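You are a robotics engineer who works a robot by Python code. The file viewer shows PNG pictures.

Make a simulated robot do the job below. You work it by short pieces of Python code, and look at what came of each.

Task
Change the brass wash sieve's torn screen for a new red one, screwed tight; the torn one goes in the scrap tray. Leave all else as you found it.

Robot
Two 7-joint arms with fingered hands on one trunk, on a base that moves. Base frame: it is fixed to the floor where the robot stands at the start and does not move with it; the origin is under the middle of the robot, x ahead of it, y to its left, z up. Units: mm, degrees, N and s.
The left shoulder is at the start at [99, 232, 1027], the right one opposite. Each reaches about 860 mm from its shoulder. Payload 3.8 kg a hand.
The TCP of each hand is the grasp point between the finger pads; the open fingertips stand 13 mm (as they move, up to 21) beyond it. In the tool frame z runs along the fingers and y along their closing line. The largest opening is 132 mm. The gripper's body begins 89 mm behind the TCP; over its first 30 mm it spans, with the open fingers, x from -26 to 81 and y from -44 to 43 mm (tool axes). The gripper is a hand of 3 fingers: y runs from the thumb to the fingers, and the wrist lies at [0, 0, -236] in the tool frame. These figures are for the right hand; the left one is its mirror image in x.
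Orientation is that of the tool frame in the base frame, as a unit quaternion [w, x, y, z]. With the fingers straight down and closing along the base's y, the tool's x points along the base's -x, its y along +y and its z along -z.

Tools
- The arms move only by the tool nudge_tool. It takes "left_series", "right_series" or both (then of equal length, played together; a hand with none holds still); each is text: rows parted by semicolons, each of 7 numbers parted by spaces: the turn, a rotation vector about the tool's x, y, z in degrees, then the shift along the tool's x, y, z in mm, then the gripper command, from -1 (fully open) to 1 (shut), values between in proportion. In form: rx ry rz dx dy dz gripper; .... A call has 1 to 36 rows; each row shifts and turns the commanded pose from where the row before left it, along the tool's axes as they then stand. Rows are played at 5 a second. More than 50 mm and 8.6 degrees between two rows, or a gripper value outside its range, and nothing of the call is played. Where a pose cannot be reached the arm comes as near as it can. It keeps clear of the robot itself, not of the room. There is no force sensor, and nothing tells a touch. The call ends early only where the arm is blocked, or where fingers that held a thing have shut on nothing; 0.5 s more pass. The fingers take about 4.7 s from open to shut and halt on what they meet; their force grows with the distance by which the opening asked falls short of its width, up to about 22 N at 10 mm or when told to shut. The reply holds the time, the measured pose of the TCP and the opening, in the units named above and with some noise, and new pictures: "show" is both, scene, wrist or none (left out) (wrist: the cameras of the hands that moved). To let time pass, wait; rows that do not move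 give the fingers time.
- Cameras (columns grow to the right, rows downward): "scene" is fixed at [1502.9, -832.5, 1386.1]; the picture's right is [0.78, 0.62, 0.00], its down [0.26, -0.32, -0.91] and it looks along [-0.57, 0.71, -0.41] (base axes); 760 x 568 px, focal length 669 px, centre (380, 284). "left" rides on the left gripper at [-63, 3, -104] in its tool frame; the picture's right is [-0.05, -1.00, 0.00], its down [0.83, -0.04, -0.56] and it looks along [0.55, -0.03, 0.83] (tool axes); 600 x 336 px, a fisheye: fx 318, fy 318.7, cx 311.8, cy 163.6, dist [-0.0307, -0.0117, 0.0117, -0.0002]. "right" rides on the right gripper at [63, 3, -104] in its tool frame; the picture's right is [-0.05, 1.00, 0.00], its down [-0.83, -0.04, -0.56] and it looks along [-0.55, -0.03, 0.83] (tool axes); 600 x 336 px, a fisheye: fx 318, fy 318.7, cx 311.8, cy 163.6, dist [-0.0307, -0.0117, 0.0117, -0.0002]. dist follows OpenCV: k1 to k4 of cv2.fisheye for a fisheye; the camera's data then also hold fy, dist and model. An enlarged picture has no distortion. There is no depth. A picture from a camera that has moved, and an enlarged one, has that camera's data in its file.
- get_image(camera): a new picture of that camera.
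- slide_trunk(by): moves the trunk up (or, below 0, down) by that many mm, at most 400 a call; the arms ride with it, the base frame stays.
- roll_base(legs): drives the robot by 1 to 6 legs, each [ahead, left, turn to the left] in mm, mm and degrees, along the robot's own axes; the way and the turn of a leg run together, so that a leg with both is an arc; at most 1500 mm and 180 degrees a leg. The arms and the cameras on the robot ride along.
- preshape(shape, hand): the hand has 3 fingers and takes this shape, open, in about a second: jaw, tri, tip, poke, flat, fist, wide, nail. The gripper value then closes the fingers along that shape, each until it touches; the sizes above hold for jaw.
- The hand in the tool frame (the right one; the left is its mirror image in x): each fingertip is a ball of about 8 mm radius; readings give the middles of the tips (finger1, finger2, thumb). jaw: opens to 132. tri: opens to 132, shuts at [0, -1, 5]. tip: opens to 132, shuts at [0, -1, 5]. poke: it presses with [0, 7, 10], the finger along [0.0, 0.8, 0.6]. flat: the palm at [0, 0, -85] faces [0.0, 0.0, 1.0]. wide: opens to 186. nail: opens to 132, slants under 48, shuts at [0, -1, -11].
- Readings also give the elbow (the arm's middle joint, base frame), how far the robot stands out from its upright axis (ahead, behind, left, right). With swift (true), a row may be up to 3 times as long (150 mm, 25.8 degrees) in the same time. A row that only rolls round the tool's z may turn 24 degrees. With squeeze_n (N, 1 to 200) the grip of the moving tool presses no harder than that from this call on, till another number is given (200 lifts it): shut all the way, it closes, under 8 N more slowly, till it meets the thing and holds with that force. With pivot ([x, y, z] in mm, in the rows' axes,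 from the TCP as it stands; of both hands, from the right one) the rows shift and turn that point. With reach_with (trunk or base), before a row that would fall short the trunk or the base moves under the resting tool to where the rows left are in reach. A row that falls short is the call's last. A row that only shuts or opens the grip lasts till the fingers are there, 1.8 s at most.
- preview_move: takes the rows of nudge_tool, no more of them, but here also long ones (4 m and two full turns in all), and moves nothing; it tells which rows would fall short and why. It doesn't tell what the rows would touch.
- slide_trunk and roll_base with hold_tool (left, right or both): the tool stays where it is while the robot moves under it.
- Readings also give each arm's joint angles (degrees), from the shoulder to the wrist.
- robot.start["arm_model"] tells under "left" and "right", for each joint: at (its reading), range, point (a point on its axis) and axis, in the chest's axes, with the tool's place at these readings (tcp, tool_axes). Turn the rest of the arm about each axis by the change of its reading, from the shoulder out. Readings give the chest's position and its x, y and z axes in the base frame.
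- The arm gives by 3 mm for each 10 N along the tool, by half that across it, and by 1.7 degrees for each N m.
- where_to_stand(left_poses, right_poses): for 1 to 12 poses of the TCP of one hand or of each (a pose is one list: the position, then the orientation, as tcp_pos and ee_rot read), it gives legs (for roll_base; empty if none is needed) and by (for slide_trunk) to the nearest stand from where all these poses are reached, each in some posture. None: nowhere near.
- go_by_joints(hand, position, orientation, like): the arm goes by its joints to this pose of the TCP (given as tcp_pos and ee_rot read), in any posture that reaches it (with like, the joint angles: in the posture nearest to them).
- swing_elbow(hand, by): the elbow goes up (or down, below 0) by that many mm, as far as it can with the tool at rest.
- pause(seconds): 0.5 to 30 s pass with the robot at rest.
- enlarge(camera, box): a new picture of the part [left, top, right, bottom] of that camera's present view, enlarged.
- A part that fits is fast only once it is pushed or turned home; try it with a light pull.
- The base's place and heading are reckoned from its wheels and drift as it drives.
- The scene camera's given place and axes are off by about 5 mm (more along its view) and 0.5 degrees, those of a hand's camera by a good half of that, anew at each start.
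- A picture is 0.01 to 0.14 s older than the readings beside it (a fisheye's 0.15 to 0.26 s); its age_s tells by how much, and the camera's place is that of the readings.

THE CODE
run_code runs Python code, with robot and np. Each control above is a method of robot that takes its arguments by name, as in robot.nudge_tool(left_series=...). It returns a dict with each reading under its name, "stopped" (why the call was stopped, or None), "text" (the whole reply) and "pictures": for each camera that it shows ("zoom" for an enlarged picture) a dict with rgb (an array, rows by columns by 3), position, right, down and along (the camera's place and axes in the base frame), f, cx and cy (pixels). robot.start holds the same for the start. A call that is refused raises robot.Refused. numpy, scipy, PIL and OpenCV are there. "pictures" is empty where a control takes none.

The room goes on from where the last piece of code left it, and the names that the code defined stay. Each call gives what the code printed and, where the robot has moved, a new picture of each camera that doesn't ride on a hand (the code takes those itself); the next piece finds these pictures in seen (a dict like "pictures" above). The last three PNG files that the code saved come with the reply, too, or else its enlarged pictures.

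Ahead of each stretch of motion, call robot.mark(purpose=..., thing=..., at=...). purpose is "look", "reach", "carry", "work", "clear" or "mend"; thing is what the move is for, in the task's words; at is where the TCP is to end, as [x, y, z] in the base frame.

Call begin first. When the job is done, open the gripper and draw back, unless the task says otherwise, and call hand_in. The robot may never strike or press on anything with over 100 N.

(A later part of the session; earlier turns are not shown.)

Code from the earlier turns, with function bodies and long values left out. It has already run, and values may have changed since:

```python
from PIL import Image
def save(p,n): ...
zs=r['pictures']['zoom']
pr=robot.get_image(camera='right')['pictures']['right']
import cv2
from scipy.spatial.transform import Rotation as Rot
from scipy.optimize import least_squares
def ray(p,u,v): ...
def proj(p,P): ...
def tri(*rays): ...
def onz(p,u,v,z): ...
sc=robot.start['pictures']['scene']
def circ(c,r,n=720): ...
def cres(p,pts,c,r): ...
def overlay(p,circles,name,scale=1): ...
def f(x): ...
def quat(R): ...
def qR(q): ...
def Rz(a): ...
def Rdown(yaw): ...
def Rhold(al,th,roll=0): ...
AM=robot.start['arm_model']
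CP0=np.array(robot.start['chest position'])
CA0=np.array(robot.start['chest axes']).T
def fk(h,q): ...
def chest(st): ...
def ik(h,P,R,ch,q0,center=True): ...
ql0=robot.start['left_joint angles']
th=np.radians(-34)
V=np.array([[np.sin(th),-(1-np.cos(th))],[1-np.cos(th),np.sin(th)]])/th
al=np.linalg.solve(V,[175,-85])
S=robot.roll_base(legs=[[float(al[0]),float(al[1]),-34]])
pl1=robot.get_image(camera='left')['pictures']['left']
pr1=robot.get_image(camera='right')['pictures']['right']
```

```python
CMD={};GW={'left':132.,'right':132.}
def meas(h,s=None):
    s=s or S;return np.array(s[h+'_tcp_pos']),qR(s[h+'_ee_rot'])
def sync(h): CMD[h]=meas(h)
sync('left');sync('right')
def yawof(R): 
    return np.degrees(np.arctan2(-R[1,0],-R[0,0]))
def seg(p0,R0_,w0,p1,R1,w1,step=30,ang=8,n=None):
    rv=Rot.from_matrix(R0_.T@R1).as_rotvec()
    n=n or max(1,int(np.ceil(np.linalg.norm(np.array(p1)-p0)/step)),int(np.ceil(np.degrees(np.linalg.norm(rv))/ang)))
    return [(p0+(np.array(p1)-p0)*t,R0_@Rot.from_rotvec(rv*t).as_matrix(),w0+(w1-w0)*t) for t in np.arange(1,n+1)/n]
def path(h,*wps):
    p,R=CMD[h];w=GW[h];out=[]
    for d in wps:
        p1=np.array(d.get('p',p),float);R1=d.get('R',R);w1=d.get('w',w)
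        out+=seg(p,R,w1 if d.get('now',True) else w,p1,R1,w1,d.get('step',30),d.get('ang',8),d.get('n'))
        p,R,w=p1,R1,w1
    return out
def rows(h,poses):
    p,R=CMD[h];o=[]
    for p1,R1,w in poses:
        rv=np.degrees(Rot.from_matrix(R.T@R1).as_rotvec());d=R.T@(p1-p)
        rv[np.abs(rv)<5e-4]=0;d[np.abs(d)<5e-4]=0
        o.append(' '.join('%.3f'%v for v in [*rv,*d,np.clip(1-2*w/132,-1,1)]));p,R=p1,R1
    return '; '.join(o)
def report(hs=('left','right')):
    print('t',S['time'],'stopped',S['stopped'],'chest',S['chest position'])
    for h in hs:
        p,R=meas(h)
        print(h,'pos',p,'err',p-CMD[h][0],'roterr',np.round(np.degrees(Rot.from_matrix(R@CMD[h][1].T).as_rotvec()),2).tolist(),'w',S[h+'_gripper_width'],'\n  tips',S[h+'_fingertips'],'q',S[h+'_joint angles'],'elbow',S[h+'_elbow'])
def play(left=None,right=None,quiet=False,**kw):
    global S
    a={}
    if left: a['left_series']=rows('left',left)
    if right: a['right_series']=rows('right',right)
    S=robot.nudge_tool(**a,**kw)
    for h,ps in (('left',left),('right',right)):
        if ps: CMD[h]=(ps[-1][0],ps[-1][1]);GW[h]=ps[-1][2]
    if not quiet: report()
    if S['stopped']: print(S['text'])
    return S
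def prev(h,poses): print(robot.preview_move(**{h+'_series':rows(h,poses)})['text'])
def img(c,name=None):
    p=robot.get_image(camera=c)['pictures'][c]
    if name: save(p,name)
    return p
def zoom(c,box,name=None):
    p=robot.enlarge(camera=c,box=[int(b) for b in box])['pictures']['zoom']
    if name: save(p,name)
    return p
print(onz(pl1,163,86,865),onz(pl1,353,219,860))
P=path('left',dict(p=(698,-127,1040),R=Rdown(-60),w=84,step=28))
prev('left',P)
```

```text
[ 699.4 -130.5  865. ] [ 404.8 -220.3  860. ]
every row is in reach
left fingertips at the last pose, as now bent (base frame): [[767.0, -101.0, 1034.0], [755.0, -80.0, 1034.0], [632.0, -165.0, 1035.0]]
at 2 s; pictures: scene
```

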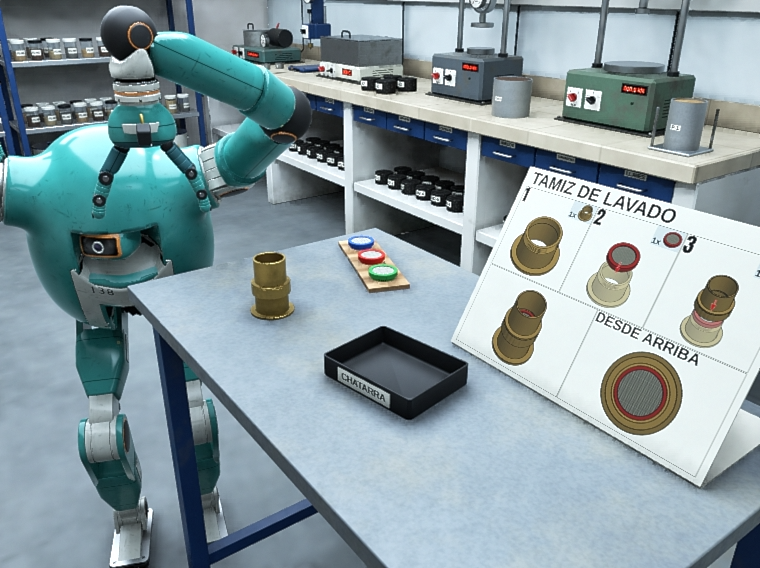

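```python
P=path('left',dict(p=(698,-128,1020),R=Rdown(-50),w=80,step=24))
robot.mark(purpose='reach',thing='top of the brass wash sieve',at=[698,-128,1020])
play(left=P)
pl2=img('left','l.png');Sl2=S
c=proj(pl2,[698,-128,930])[0];print(c)
zl2=zoom('left',[c[0]-85,0,c[0]+85,170],'z1.png')
```

```text
t 4.4 stopped None chest [218.7, -116.1, 1013.4]
left pos [ 696.5 -128.7 1018.2] err [-1.5 -0.7 -1.8] roterr [-0.1, 0.05, -0.31] w 79.9 
  tips [[-12.0, 47.6, 6.0], [12.0, 47.7, 5.6], [-0.3, -49.9, 3.9]] q [139.6, 85.9, -73.2, 105.5, -62.4, 108.8, -49.9] elbow [671.7, 147.8, 1146.6]
right pos [ 298.8 -436.9 1127.3] err [0.  0.1 0. ] roterr [0.0, 0.0, 0.0] w 132.0 
  tips [[12.1, 74.6, 4.8], [-11.8, 73.9, 5.9], [0.3, -75.7, 4.1]] q [43.7, 146.6, 31.1, 105.4, -24.1, 102.9, 137.0] elbow [17.1, -488.6, 1271.6]
[311.  74.]
at 4 s; pictures: scene, l.png, z1.png
```

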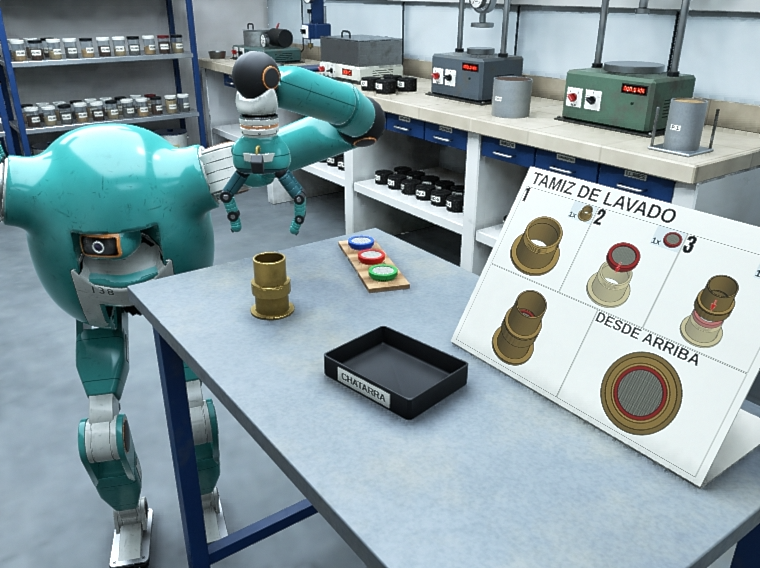

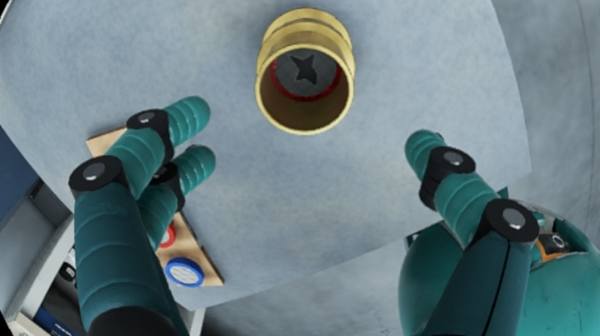

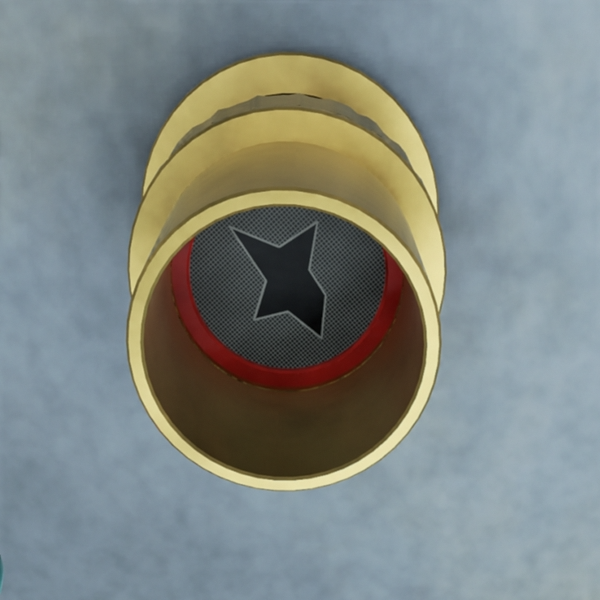

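```python
sync('left')
P=path('left',dict(p=(700,-128,992),R=Rdown(-160),w=70,ang=8.4))
robot.mark(purpose='reach',thing='top of the brass wash sieve',at=[700,-128,992])
play(left=P)
pl3=img('left','l.png');Sl3=S
c=proj(pl3,[698,-128,930])[0];print(c)
zl3=zoom('left',[c[0]-95,0,c[0]+95,190],'z1.png')
zs3=zoom('scene',[200,150,340,290],'z2.png')
```

```text
t 7.5 stopped None chest [219.5, -117.0, 1011.7]
left pos [ 700.3 -128.3  992.6] err [ 0.3 -0.3  0.6] roterr [0.0, -0.0, 0.15] w 69.5 
  tips [[-12.0, 41.7, 5.4], [11.9, 41.6, 4.5], [0.4, -44.1, 3.8]] q [128.0, 85.6, -62.4, 107.6, -65.9, 109.5, -158.4] elbow [681.4, 150.7, 1117.5]
right pos [ 298.8 -436.9 1127.4] err [0.  0.1 0.1] roterr [0.0, 0.0, 0.0] w 132.0 
  tips [[12.1, 74.6, 4.8], [-11.8, 73.9, 5.9], [0.3, -75.7, 4.1]] q [43.8, 146.7, 31.2, 105.1, -24.1, 103.1, 137.0] elbow [20.4, -486.8, 1272.0]
[313.4  84.9]
at 7 s; pictures: scene, l.png, z1.png, z2.png
```

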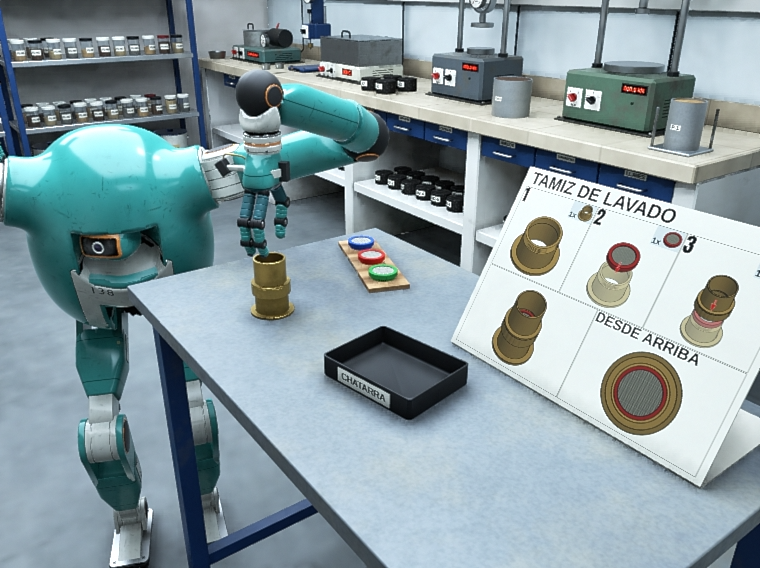

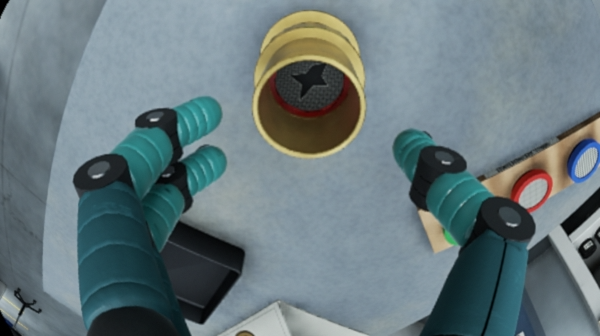

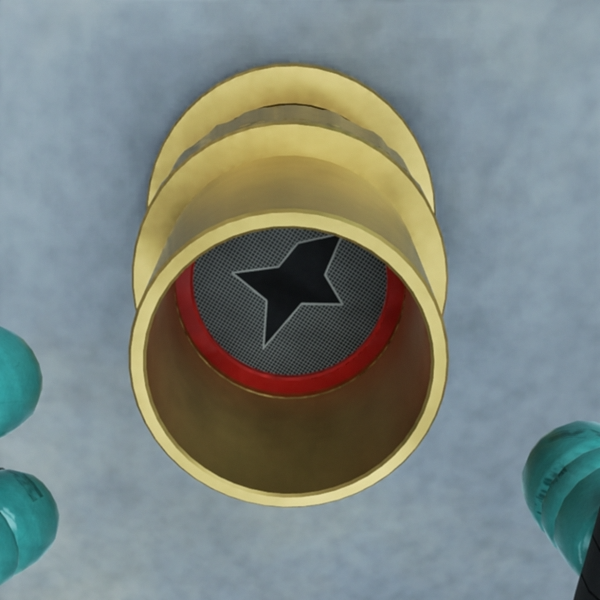

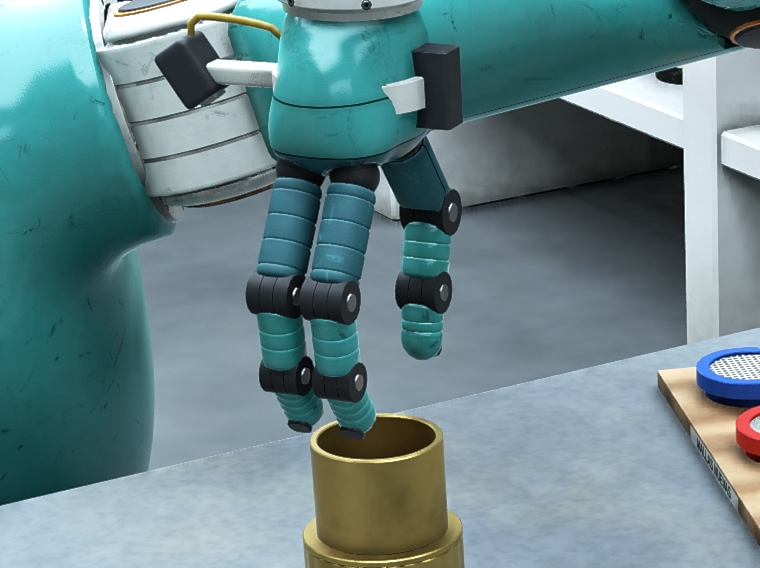

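```python
from scipy.ndimage import map_coordinates,gaussian_filter
def yel(p):
    a=p['rgb'].astype(float);return gaussian_filter((a[...,0]-a[...,2])/(a.sum(2)+30),1)
def lum(p): return gaussian_filter(p['rgb'].astype(float).mean(2),1)
def refine(F,pts,cen,w=5,sign=0):
    out=[]
    for q in np.array(pts,float):
        n=q-cen;n/=np.linalg.norm(n);t=np.arange(-w,w+.01,.25)
        v=map_coordinates(F,[q[1]+t*n[1],q[0]+t*n[0]],order=3,mode='nearest',prefilter=False);g=np.gradient(v)
        g=np.abs(g) if sign==0 else g*sign
        out.append(q+n*t[np.argmax(g)])
    return np.array(out)
def ell(cx,cy,a,b,angs): return [(cx+a*np.cos(np.radians(t)),cy+b*np.sin(np.radians(t))) for t in angs]
def show(p,sets,name):
    im=p['rgb'].copy()
    for s_ in sets:
        for u,v in s_: cv2.circle(im,(int(round(u)),int(round(v))),1,(255,0,255),-1)
    Image.fromarray(im).save(name)
O2=dict(inner=refine(lum(pl2 and zl2),ell(283.5,341,142,137,range(0,360,15)),(283,341),6,1),
 top=refine(yel(zl2),ell(284,341,157,151,range(0,181,15)),(284,341),6,-1),
 ftop=refine(yel(zl2),ell(290,205,148,152,range(195,346,15)),(290,205),6,-1))
O3=dict(inner=refine(lum(zl3),ell(289,360,144,134,range(0,360,15)),(289,360),6,1),
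 top=refine(yel(zl3),ell(289,360,160,148,range(0,181,15)),(289,360),6,-1),
 ftop=refine(yel(zl3),ell(292,210,144,146,range(195,346,15)),(292,210),6,-1))
show(zl2,O2.values(),'z1.png');show(zl3,O3.values(),'z2.png')
zf=zoom('left',[130,70,470,220],'z3.png')
# hand outline in tool frame
pt,Rt=meas('left',Sl3)
def on_tool_plane(p,u,v,axis,val,pt,Rt):
    o,d=ray(p,u,v);o=Rt.T@(o-pt);d=Rt.T@d
    return o+d*(val-o[axis])/d[axis]
print('tips proj',proj(zs3,[pt+Rt@np.array(t) for t in Sl3['left_fingertips']]),'cam',proj(zs3,pl3['position']))
for u,v in [(188,109),(155,58),(186,36),(220,88)]: print(on_tool_plane(zs3,u,v,1,15,pt,Rt))
for u,v in [(153,118),(100,170),(444,158),(507,215)]: print('knuckle',on_tool_plane(pl3,u,v,0,-22 if u<300 else -11,pt,Rt))
```

```text
tips proj [[295.9 414.4]
 [349.3 419.2]
 [418.9 344.6]] cam [[212.1 110.9]]
[ -64.5   15.  -108.7]
[ -77.2   15.  -128.3]
[ -62.1   15.  -138.3]
[ -49.    15.  -118.5]
knuckle [-22.   49.3 -24.8]
knuckle [-22.   52.  -52.9]
knuckle [-11.  -43.1 -23. ]
knuckle [-11.  -53.7 -51.1]
at 7 s; pictures: z1.png, z2.png, z3.png
```

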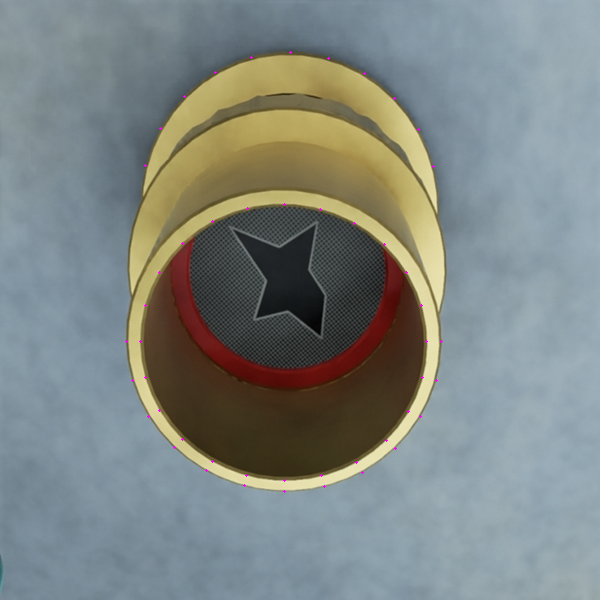

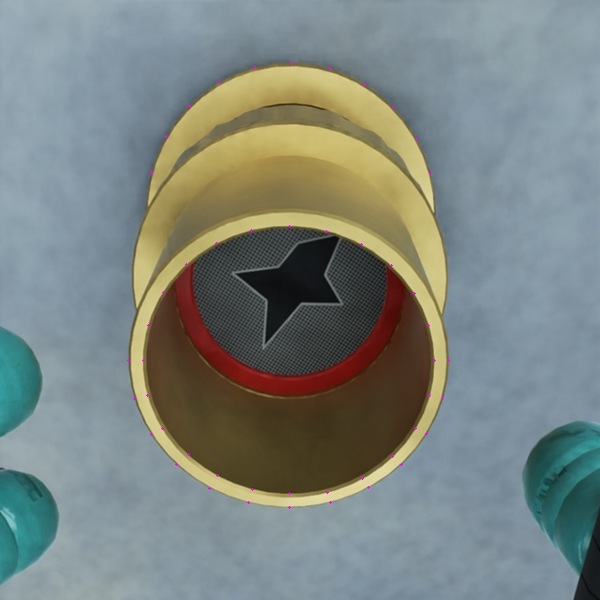

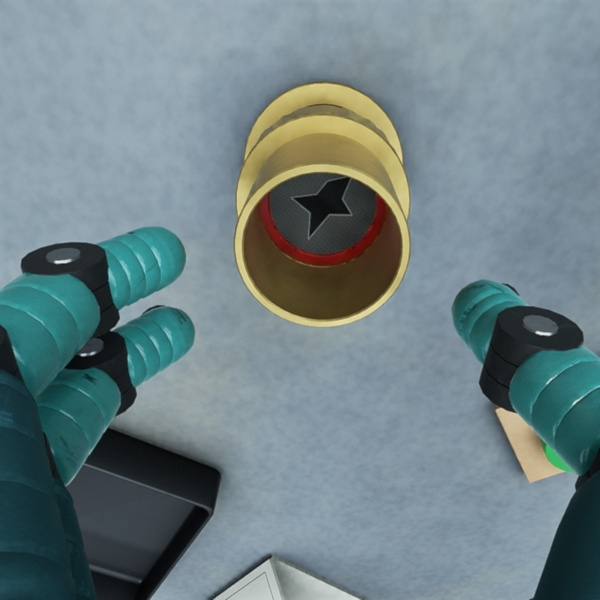

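```python
def corr(p,e):
    C=np.c_[p['right'],p['down'],p['along']];q=dict(p)
    q['position']=np.array(p['position'])+C@e[:3]
    C2=C@Rot.from_rotvec(np.radians(e[3:6])).as_matrix()
    q['right'],q['down'],q['along']=C2.T;return q
def teal(p):
    a=p['rgb'].astype(float);return gaussian_filter((a[...,1]-a[...,0])/(a.sum(2)+30),1)
T1=refine(teal(zf),ell(155,257,31,30,range(-90,61,15)),(155,257),5,-1)
T2=refine(teal(zf),ell(168,333,27,27,range(-20,61,10)),(168,333),5,-1)
T3=refine(teal(zf),ell(485,312,33,32,range(150,271,15)),(485,312),5,-1)
show(zf,[T1,T2,T3],'z1.png')
tipsW=[pt+Rt@np.array(t) for t in [[-12,41.7,5],[12,41.7,5],[0,-44.1,3.9]]]
def ballres(p,pts,c,r):
    out=[]
    for u,v in pts:
        o,d=ray(p,u,v);out.append(np.linalg.norm(np.cross(c-o,d))-r)
    return out
sc_obs=dict(top=[(254,134),(440,125),(345,96),(350,165)],fbot=[(365,486),(290,475),(450,467)],fmid=[(242,426),(490,415)])
def f(x,det=False):
    cx,cy,z0,H,rt,ri,rf,r1,r3=x[:9];el=x[9:15];es=x[15:21];R=[]
    for p,O,d in ((zl2,O2,x[21:24]),(zl3,O3,x[24:27])):
        q=corr(p,el);q['position']=q['position']+d
        R+=list(np.array(cres(q,O['inner'],(cx,cy,z0+H),ri)+cres(q,O['top'],(cx,cy,z0+H-.5),rt)+cres(q,O['ftop'],(cx,cy,z0+2.5),rf))/.3)
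    q=corr(zf,el)
    R+=list(np.array(ballres(q,T1,tipsW[0],r1)+ballres(q,T2,tipsW[1],r1)+ballres(q,T3,tipsW[2],r3))/1.0)
    q=corr(zs,es)
    R+=list(np.array(cres(q,sc_obs['top'],(cx,cy,z0+H-.5),rt)+cres(q,sc_obs['fbot'],(cx,cy,z0),rf)+cres(q,sc_obs['fmid'],(cx,cy,z0+3),rf))/.4)
    R+=list((proj(corr(zs3,es),tipsW)-[(302,407),(355,413),(422,338)]).ravel()/3)
    R+=list(el[:3]/2)+list(el[3:]/.3)+list(es[:3]/6)+list(es[3:]/.5)+list(x[21:27]/.3)+[(r1-7.9)/.3,(r3-8.9)/.3]
    return R
s=least_squares(f,[699,-128,860,100,27.3,25,38,8,9]+[0]*18)
np.set_printoptions(precision=2)
print(s.x[:9],s.x[9:15],s.x[15:21],s.x[21:],s.cost);print(np.sqrt(np.diag(np.linalg.inv(s.jac.T@s.jac)))[:15]);print(s.fun.round(1))
EL=s.x[9:15].copy();ES=s.x[15:21].copy();X0=s.x[:9].copy()
```

```text
[ 699.04 -127.63  858.12  100.23   27.54   24.87   38.      7.92    8.65] [ 1.88 -0.9  -0.09  0.33  0.04  0.19] [-2.75 -2.64  0.31 -0.27  0.08 -0.41] [-0.37 -0.11  0.14  0.24  0.07  0.05] 29.087992100798445
[0.25 0.25 0.93 0.54 0.16 0.15 0.23 0.23 0.25 0.39 0.44 0.84 0.15 0.15 0.21]
[ 0.2  0.2  0.1  0.1  0.  -0.  -0.1 -0.   0.2  0.2  0.3  0.4  0.4  0.4  0.4  0.4  0.4  0.3  0.3  0.4  0.4  0.4  0.3  0.1 -0.2 -0.1 -0.1 -0.  -0.  -0.2 -0.3 -0.3 -0.3
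 -0.2 -0.1 -0.1 -0.2  0.7  0.2 -0.1 -0.6 -0.8 -0.8 -0.9 -0.5 -0.3  0.1  0.4 -0.   0.1  0.3  0.5  0.6  0.7 -1.9 -1.8 -1.7 -1.7  0.8  0.6  0.4  0.2  0.1 -0.1 -0.1 -0.2
 -0.5 -0.5 -0.6 -0.4 -0.3 -0.2 -0.4 -0.3 -0.1  0.1  0.2  0.4  0.5  0.5  0.6  0.5  0.3  0.1 -0.   0.5  0.2  0.   0.1  0.2 -0.   0.1 -0.   0.2  0.6  1.  -1.4 -0.9 -0.7
 -0.4 -0.1  0.2  0.4  0.5  0.7  0.6  0.7  0.2  0.3  0.2  0.1  0.1  0.1 -0.1 -0.2 -0.2 -0.  -0.3 -0.3 -0.3 -0.3 -0.3 -0.4 -0.4 -0.4  0.5 -0.9  0.4 -0.2  1.8 -2.9  1.1
  0.6 -0.9 -0.9 -1.1 -0.7 -0.7 -0.1 -0.9  0.9 -0.5 -0.   1.1  0.1  0.6 -0.5 -0.4  0.1 -0.5  0.2 -0.8 -1.2 -0.4  0.5  0.8  0.2  0.2  0.1 -0.8]
at 7 s; pictures: z1.png
```

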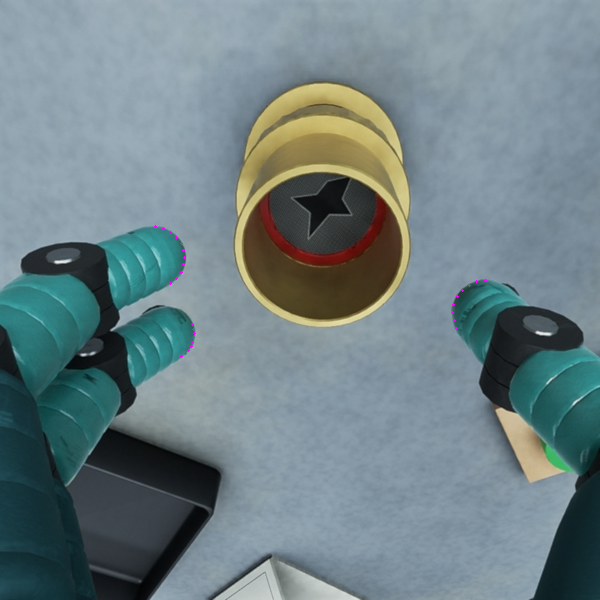

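```python
np.set_printoptions(precision=1)
AX=np.array([699.0,-127.6]);Z0=858.1
def chnow(): return np.array(S['chest position']),np.array(S['chest axes']).T
ca=np.array(S['chest axes']);print(ca)
RH=Rhold(45,20)
PH=np.r_[AX,Z0+8.3+12*np.cos(np.radians(20))]-4.5*RH[:,2]+4*RH[:,1]
PRE=PH-100*RH[:,2]+[0,0,35]
print(PH,PRE)
for P in (PH,PRE):
    q,e,m,pts=ik('right',P,RH,chnow(),[80,20,-45,110,40,-45,100]);print(q,e,m,pts[3],pts[5])
qT=q;q0=np.array(S['right_joint angles']);cp,ca=chnow()
for t in np.linspace(0,1,11):
    p,R,pts,_=fk('right',q0+(qT-q0)*t);print(round(t,1),ca@p+cp,(ca@R)[:,2].round(2).tolist(),ca@pts[5]+cp,ca@pts[3]+cp)
print(np.degrees(Rot.from_matrix(RH@CMD['right'][1].T).as_rotvec()))
P=path('right',dict(p=PRE,R=RH,w=96,ang=8.4));print(len(P));prev('right',P)
q=q0
for p,R,w in P:
    q,e,m,pts=ik('right',p,R,chnow(),q,center=False);print(q,round(e,1),pts[3])
```

```text
[[ 0.7 -0.5 -0.5]
 [ 0.6  0.8  0. ]
 [ 0.4 -0.3  0.8]]
[ 698.8 -133.4  879.2] [ 632.4 -199.9  948.4]
[ 92.7  24.6 -54.3 105.1  51.2 -41.5 105.2] 2.4656303424980497e-13 38.89578293486356 [ 359.3 -509.2  868.7] [ 541.8 -290.5  960.1]
[ 90.6  37.  -42.  121.7  61.7 -51.5 105.9] 4.733560734325011e-13 22.296030659416502 [ 316.6 -566.9  887.1] [ 475.3 -357.  1029.3]
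0.0 [ 299.4 -437.5 1127.1] [0.0, -0.0, -1.0] [ 299.  -437.4 1363.5] [  19.5 -486.9 1269.2]
0.1 [ 338.1 -420.2 1132.8] [0.28, 0.37, -0.89] [ 272.9 -506.7 1342.9] [  -2.4 -532.2 1228.8]
0.2 [ 375.3 -412.4 1166.2] [0.48, 0.64, -0.59] [ 260.6 -564.7 1306. ] [ -10.9 -573.1 1180.8]
0.3 [ 408.5 -425.9 1210.7] [0.61, 0.77, -0.2] [ 264.6 -607.4 1258. ] [  -5.  -607.9 1128.5]
0.4 [ 443.  -460.  1244.6] [0.67, 0.72, 0.17] [ 284.7 -631.2 1205.3] [  15.4 -634.8 1075.4]
0.5 [ 487.2 -499.6 1250.5] [0.72, 0.57, 0.41] [ 318.2 -633.7 1153.9] [  49.1 -652.2 1024.7]
0.6 [ 545.  -520.9 1222.6] [0.78, 0.39, 0.48] [ 359.9 -614.1 1108.8] [  93.9 -658.8  979.5]
0.7 [ 608.3 -501.1 1166.4] [0.87, 0.3, 0.39] [ 403.3 -573.2 1073.4] [ 146.9 -653.7  942.1]
0.8 [ 658.  -431.  1094.4] [0.92, 0.35, 0.19] [ 441.2 -513.5 1049.1] [ 204.3 -636.4  913.9]
0.9 [ 670.9 -321.1 1019.1] [0.86, 0.5, -0.07] [ 466.9 -439.6 1035.2] [ 262.2 -607.2  895.7]
1.0 [ 632.4 -199.9  948.4] [0.66, 0.66, -0.34] [ 475.3 -357.  1029.3] [ 316.6 -566.9  887.1]
[ 78.2   7.1 -86.4]
15
right hand would fall short: row 7, 8, 9, 10, 11, 12, 13, 15 (row 7: joint 2, 7 at its end (1 is at the shoulder); short by 22.0 mm and 5.0 degrees; another posture of the arm reaches the last pose; with reach_with the robot looks for a place from which the rows are in reach)
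right fingertips at the last pose, as now bent (base frame): [[692.0, -246.0, 959.0], [686.0, -252.0, 936.0], [583.0, -144.0, 947.0]]
[ 37.8 147.   34.1 104.3 -20.9  99.5 143.8] 0.3 [  38.2 -493.  1270.9]
[ 32.  147.   37.2 103.8 -18.2  95.2 150.3] 0.3 [  55.9 -500.7 1270. ]
[ 26.6 147.   40.1 103.7 -15.9  90.4 156.3] 0.3 [  72.3 -508.3 1267.4]
[ 21.4 147.   42.7 103.9 -13.8  85.  161.8] 0.3 [  87.4 -515.8 1263.4]
[ 16.4 147.   45.3 104.5 -11.9  79.1 166.9] 0.3 [ 101.6 -523.3 1258.2]
[ 11.3 147.   48.  105.4 -10.3  72.5 171.8] 0.3 [ 115.2 -530.8 1251.8]
[  9.7 147.   46.1 106.8  -5.6  65.1 172. ] 10.8 [ 119.8 -534.4 1248.5]
[  7.5 147.   44.9 108.4  -0.6  57.4 172. ] 21.8 [ 125.3 -538.6 1244.4]
[  4.6 147.   44.9 110.2   4.5  49.5 172. ] 32.7 [ 132.6 -543.5 1239. ]
[  0.8 147.   46.4 111.9   9.6  41.2 172. ] 43.6 [ 141.7 -549.5 1231.7]
[ -4.3 147.   49.4 113.5  14.6  32.6 172. ] 54.9 [ 152.8 -556.9 1221.5]
[-11.  147.   54.4 114.8  19.1  23.6 172. ] 66.9 [ 166.  -566.2 1206.9]
[-19.7 147.   61.7 115.8  22.8  13.8 172. ] 81.3 [ 180.5 -577.6 1185.8]
[-30.5 147.   71.3 116.5  24.6   3.3 172. ] 101.5 [ 193.8 -590.8 1156.7]
[-45.1 147.   84.8 117.2  34.5  -8.9 160.4] 131.9 [ 202.8 -606.1 1114.2]
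at 7 s; pictures: scene
```

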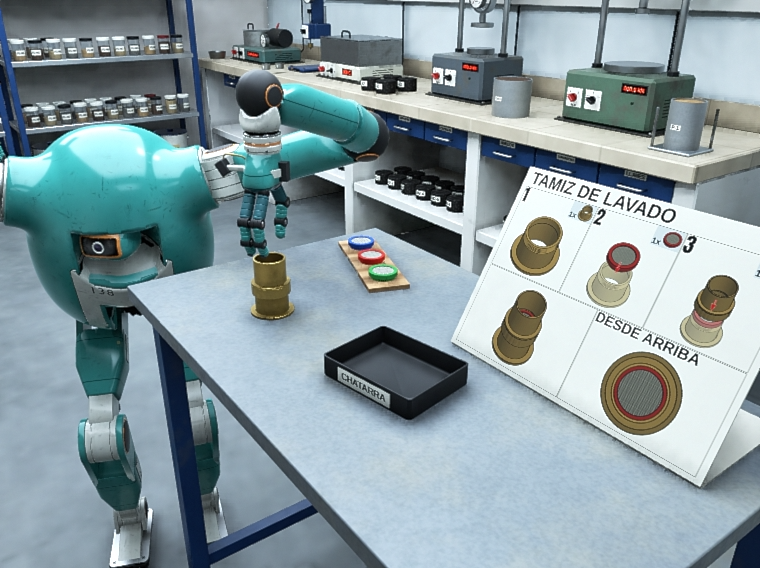

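```python
PRE=PH-135*RH[:,2]+[0,0,35]
qT,e,m,pts=ik('right',PRE,RH,chnow(),qT,center=False);print(PRE,qT,pts[3])
robot.mark(purpose='reach',thing='base of the brass wash sieve',at=PH.tolist())
try:
    S=robot.go_by_joints(hand='right',position=PRE.tolist(),orientation=quat(RH),like=qT.tolist())
    CMD['right']=(PRE,RH);report()
    pr2=img('right','r.png');Sr2=S
except robot.Refused as ex: print(ex)
```

```text
[ 609.1 -223.1  960.4] [ 89.4  42.2 -38.6 126.1  66.2 -52.  105.6] [ 294.1 -587.6  894.6]
t 11.3 stopped None chest [218.9, -116.6, 1014.0]
left pos [ 700.2 -128.1  992.6] err [ 0.2 -0.1  0.6] roterr [-0.13, 0.09, 0.28] w 69.5 
  tips [[-12.0, 41.7, 5.4], [11.9, 41.6, 4.5], [0.4, -44.1, 3.8]] q [128.3, 85.8, -63.4, 107.8, -65.9, 108.9, -158.3] elbow [682.0, 149.4, 1119.9]
right pos [ 608.9 -222.5  959.1] err [-0.2  0.6 -1.3] roterr [0.26, -0.09, -0.24] w 132.1 
  tips [[12.1, 74.6, 4.8], [-11.8, 73.9, 5.9], [0.3, -75.7, 4.1]] q [102.8, 54.0, -57.1, 126.8, 63.9, -34.6, 117.6] elbow [280.3, -618.4, 979.9]
at 11 s; pictures: scene, r.png
```

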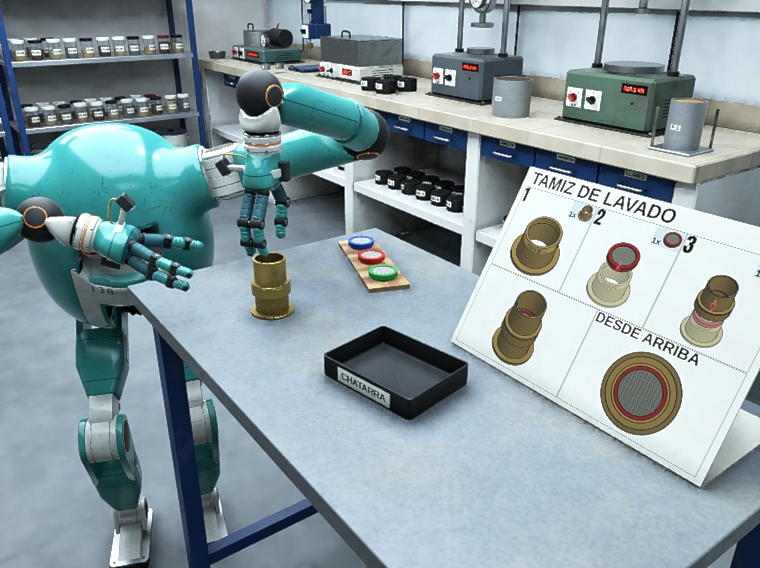

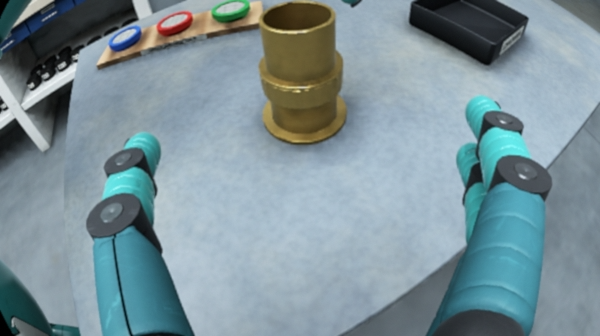

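```python
zr3=zoom('right',[225,0,380,155],'z1.png')
zr3b=zoom('right',[95,0,265,85]);zr3t=zoom('right',[400,0,540,80])
sync('right')
P=path('right',dict(p=PH-55*RH[:,2]+[0,0,8],R=RH,w=86,step=22),dict(p=PH+[0,0,5],step=14))
robot.mark(purpose='reach',thing='base of the brass wash sieve',at=PH.tolist())
play(right=P)
pr4=img('right','r.png');Sr4=S
zr4=zoom('right',[130,0,490,260],'z1.png')
zs4=zoom('scene',[205,255,315,337],'z2.png')
```

```text
t 13.8 stopped None chest [218.9, -116.3, 1012.2]
left pos [ 700.2 -128.2  992.7] err [ 0.2 -0.2  0.7] roterr [-0.13, 0.09, 0.28] w 69.5 
  tips [[-12.0, 41.7, 5.4], [11.9, 41.6, 4.5], [0.4, -44.1, 3.8]] q [128.6, 85.8, -63.3, 107.7, -65.8, 109.1, -158.3] elbow [678.5, 149.8, 1121.0]
right pos [ 699.3 -134.3  885.6] err [ 0.5 -0.9  1.4] roterr [-0.07, 0.28, 0.29] w 85.4 
  tips [[11.7, 50.6, 5.8], [-12.2, 50.8, 6.1], [-0.2, -51.8, 3.9]] q [101.9, 30.1, -64.1, 105.2, 51.2, -33.2, 115.7] elbow [365.5, -532.0, 921.9]
at 14 s; pictures: scene, r.png, z1.png, z2.png
```

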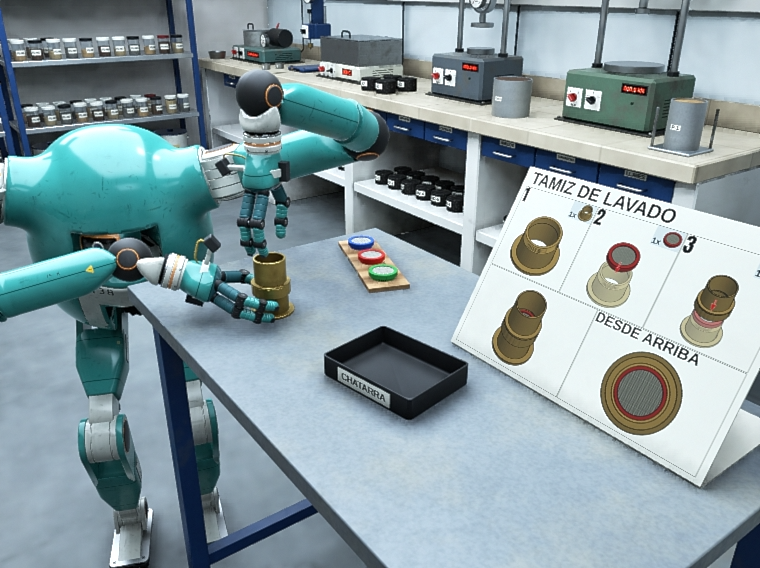

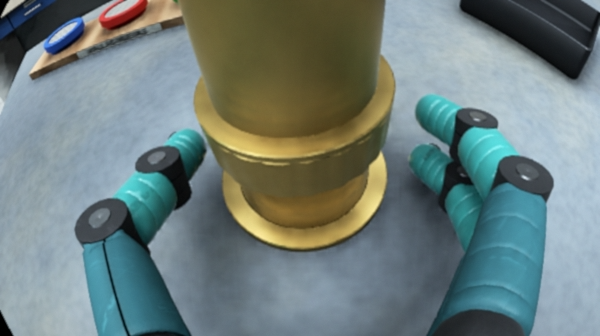

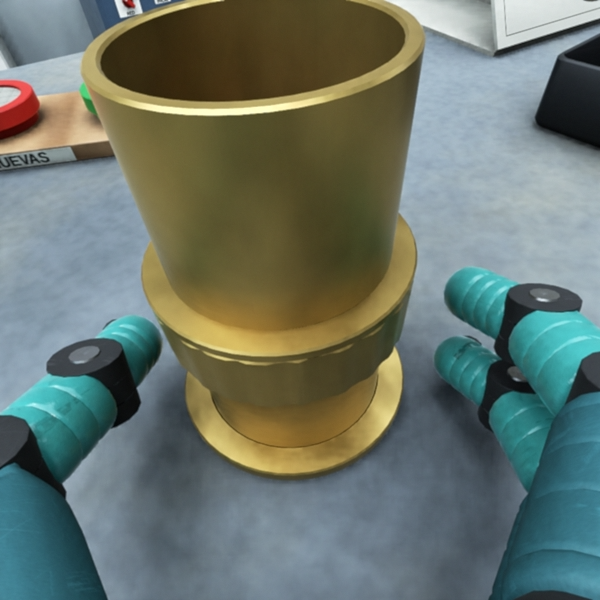

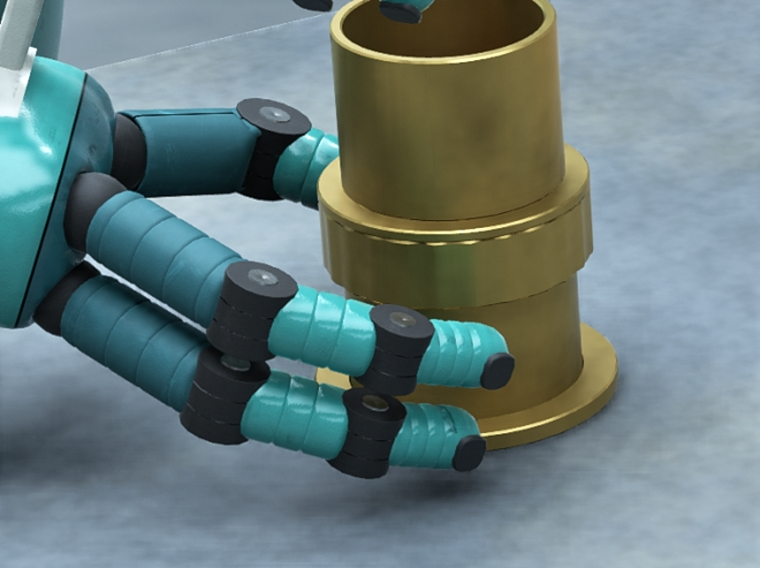

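```python
pt4,Rt4=meas('right',Sr4)
tipsR=[pt4+Rt4@np.array(t) for t in [[12,50.7,6],[-12,50.7,6],[0,-52.2,4]]]
print(np.array(tipsR)-[AX[0],AX[1],Z0])
def drawballs(p,cs,rs,circles,name):
    im=p['rgb'].copy()
    for c,r in zip(cs,rs):
        d=c-p['position'];d/=np.linalg.norm(d);a=np.cross(d,[0,0,1]);a/=np.linalg.norm(a);b=np.cross(d,a)
        for u,v in proj(p,[c+r*(np.cos(t)*a+np.sin(t)*b) for t in np.linspace(0,6.28,30)]): cv2.circle(im,(int(round(u)),int(round(v))),1,(255,0,0),-1)
    q=dict(p);q['rgb']=im;overlay(q,circles,name)
def sieve(ax,z0): return [((*ax,z0+h),r) for h,r in [(0,38),(4.8,37.5),(4.8,29.15),(38,33.7),(58,33.2),(58,27.5),(100,27.2)]]
drawballs(corr(zs4,ES),tipsR,[7.9,7.9,8.7],sieve(AX,Z0),'z1.png')
drawballs(zr4,tipsR,[7.9,7.9,8.7],sieve(AX,Z0),'z2.png')
overlay(zr3,sieve(AX,Z0),'z3.png')
```

```text
[[ 43.2 -35.4  36.6]
 [ 37.3 -41.3  14. ]
 [-34.2  32.7  26.3]]
at 14 s; pictures: z1.png, z2.png, z3.png
```

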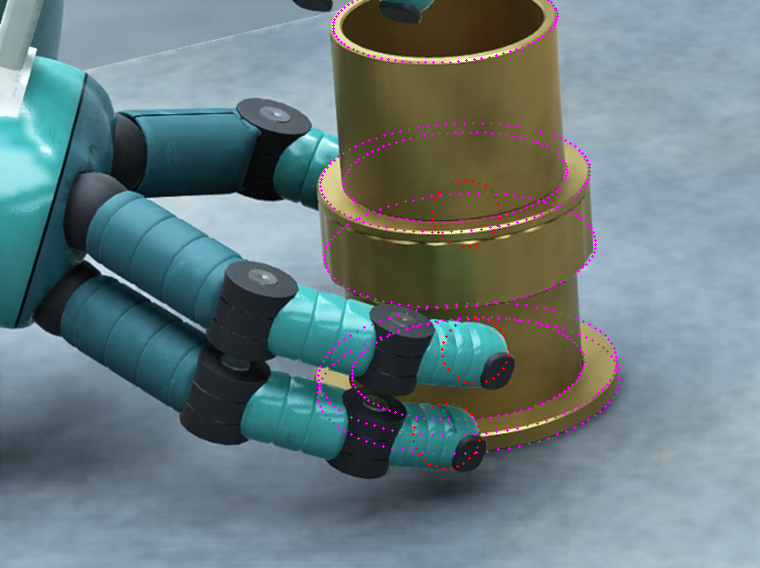

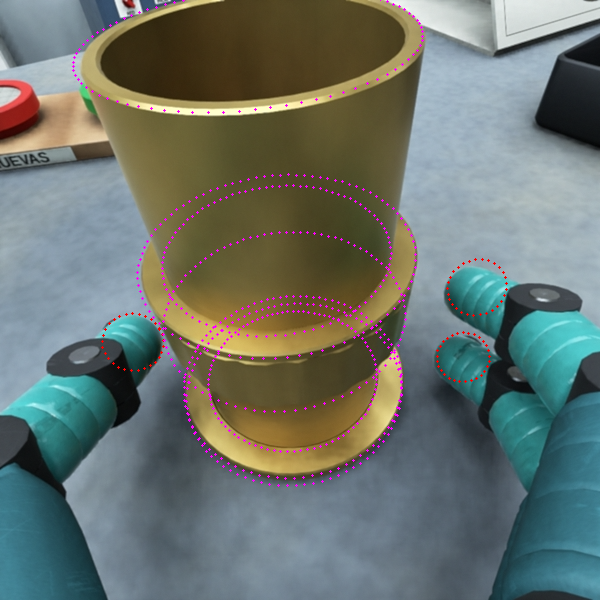

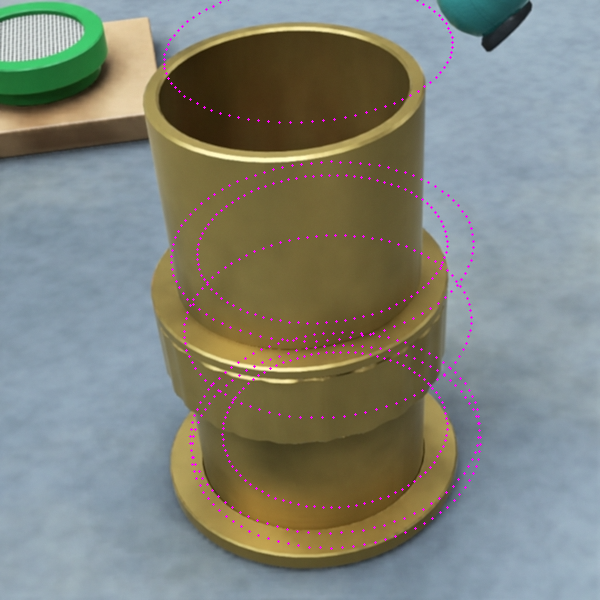

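```python
pR=CMD['right'][0]+[0,0,-5.9]-0.8*RH[:,1]
PR=path('right',dict(p=pR,w=76,n=3),dict(w=76,n=1),dict(w=56,n=6))
PL=path('left',dict(p=(698.8,-127.4,949),n=5),dict(n=5))
robot.mark(purpose='reach',thing='base of the brass wash sieve',at=pR.tolist())
play(left=PL,right=PR)
def tipsw(h):
    p,R=meas(h);return np.array([p+R@np.array(t) for t in S[h+'_fingertips']])
def tiprel(h):
    t=tipsw(h)-[AX[0],AX[1],Z0];print(h,'tip r',np.hypot(t[:,0],t[:,1]),'h',t[:,2])
tiprel('right');tiprel('left')
zr5=zoom('right',[130,0,490,260],'z1.png');S5=S
zs5=zoom('scene',[190,215,320,330],'z2.png')
zl5=zoom('left',[170,0,450,280]);overlay(corr(zl5,EL),sieve(AX,Z0),'z3.png')
```

```text
t 16.3 stopped None chest [218.8, -116.3, 1012.2]
left pos [ 699.9 -128.1  949.9] err [ 1.1 -0.7  0.9] roterr [-0.13, 0.09, 0.28] w 69.5 
  tips [[-12.0, 41.7, 5.4], [11.9, 41.6, 4.5], [0.4, -44.1, 3.8]] q [123.1, 87.5, -63.9, 112.6, -68.6, 103.5, -157.9] elbow [681.1, 159.4, 1107.4]
right pos [ 698.8 -134.   879.8] err [ 0.5 -1.1  1.5] roterr [-0.27, -0.08, 0.33] w 58.0 
  tips [[12.4, 34.2, 5.1], [-12.3, 42.0, 6.3], [0.3, -38.7, 4.2]] q [101.0, 29.8, -64.3, 105.3, 50.0, -33.1, 115.6] elbow [366.9, -531.1, 917.6]
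right tip r [38.8 46.5 34.3] h [31.7  8.2 20.4]
left tip r [44.  44.2 43.3] h [86.5 87.3 87.9]
at 16 s; pictures: scene, z1.png, z2.png, z3.png
```

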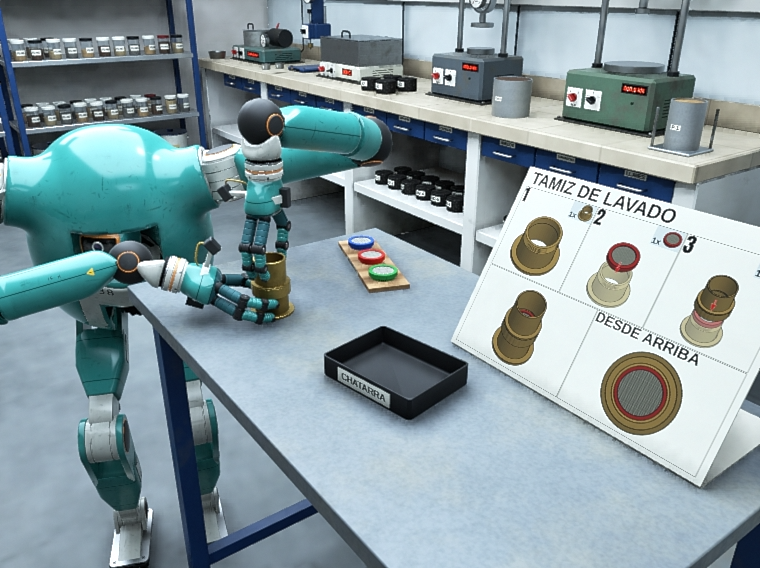

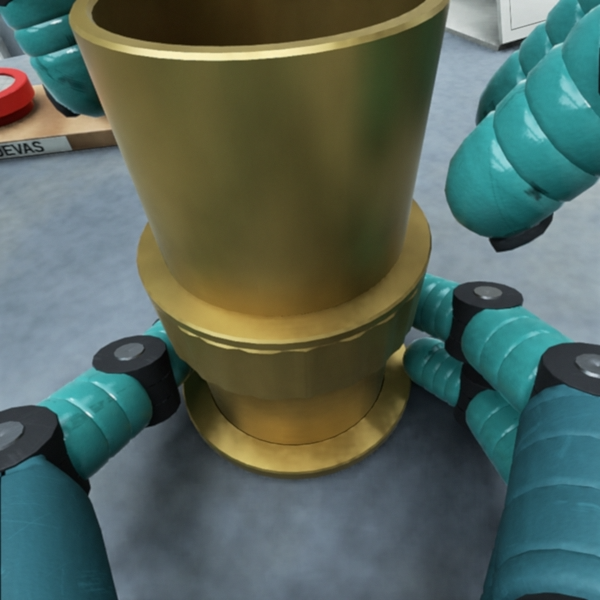

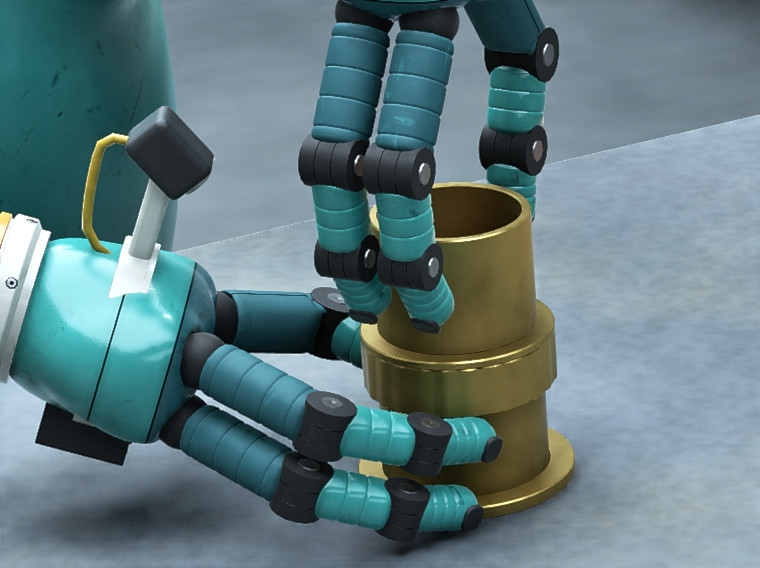

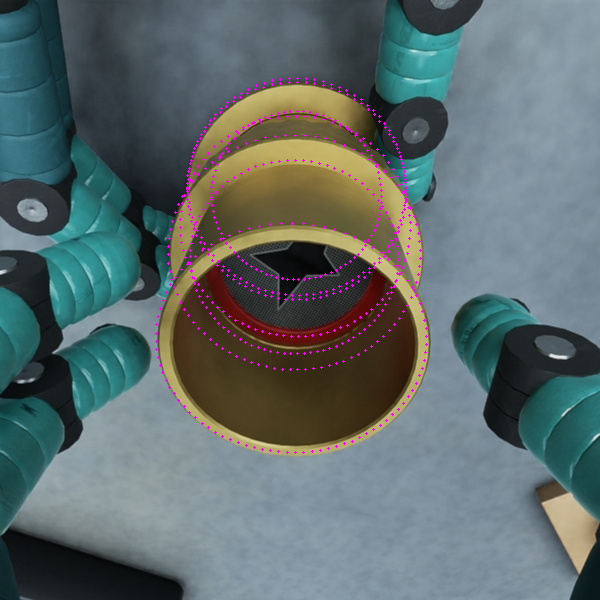

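```python
def circ3(c,n,r,N=720):
    n=np.array(n,float);n/=np.linalg.norm(n);a=np.cross([0,1,0],n);a/=np.linalg.norm(a);b=np.cross(n,a)
    t=np.linspace(0,2*np.pi,N);return np.array(c)+r*(np.outer(np.cos(t),a)+np.outer(np.sin(t),b))
def pres(p,pts,c,n,r):
    C=circ3(c,n,r,361);Q=proj(p,C);out=[]
    for q in np.array(pts,float):
        i=np.argmin(((Q[:-1]-q)**2).sum(1));t=Q[i+1]-Q[i-1 if i else -2];t/=np.linalg.norm(t)
        out.append(t[0]*(q-Q[i])[1]-t[1]*(q-Q[i])[0])
    return out
GE=dict(inner=(100.2,24.87),top=(99.7,27.5),ctop=(57.5,33.5),tube=(4.8,29.15),fbot=(0.3,38),fmid=(2.5,38),ftop=(4.2,38),cbot=(38,33.7))
o4=dict(top=[(81,68),(424,35),(150,110),(220,115),(300,108),(370,88)],inner=[(101,62),(406,35),(220,101),(300,94)],ctop=[(141,277),(417,255),(270,360)],
 tube=[(290,447),(240,433),(345,432)],fbot=[(290,477),(235,463),(350,461)],ftop=[(186,390),(403,380)])
tb4=[[(444,293),(452,273),(470,266),(453,314)],[(435,357),(443,341),(444,378)],[(161,340),(152,321),(135,315)]]
def f(e):
    q=corr(zr4,e[:6]);R=[]
    for k,v in o4.items(): R+=pres(q,v,np.r_[AX,Z0+GE[k][0]]+e[6:9],(0,0,1),GE[k][1])
    for pts,c,r in zip(tb4,tipsR,[7.9,7.9,8.65]): R+=list(np.array(ballres(q,pts,c,r))*2.5)
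    return R+list(e[:3]/2)+list(e[3:6]/.3)+list(e[6:9]/.7)
s=least_squares(f,np.zeros(9),diff_step=None,x_scale=1);ER=s.x[:6].copy();print(s.x.round(2).tolist(),s.fun)
zr5b=zoom('right',[130,0,490,260]);zs5b=zoom('scene',[225,240,325,330]);zl5b=zoom('left',[190,10,430,250])
overlay(corr(zr5b,ER),sieve(AX,Z0),'z1.png');overlay(corr(zs5b,ES),sieve(AX,Z0),'z2.png');overlay(corr(zl5b,EL),sieve(AX,Z0),'z3.png')
```

```text
[0.55, -0.73, -1.5, -0.05, -0.05, -0.27, 1.79, 0.5, 0.7] [ 1.1 -0.1 -0.3 -0.5  0.2 -0.1 -2.9 -1.9 -1.  -0.1  1.2  0.5  4.6  0.8  0.8  2.2 -2.2 -2.5 -2.6 -0.6  0.4  0.1  0.2 -1.6  1.3 -0.9  0.  -0.7 -1.6  0.4  0.3  0.3 -0.4
 -0.7 -0.2 -0.2 -0.9  2.6  0.7  1. ]
at 16 s; pictures: z1.png, z2.png, z3.png
```

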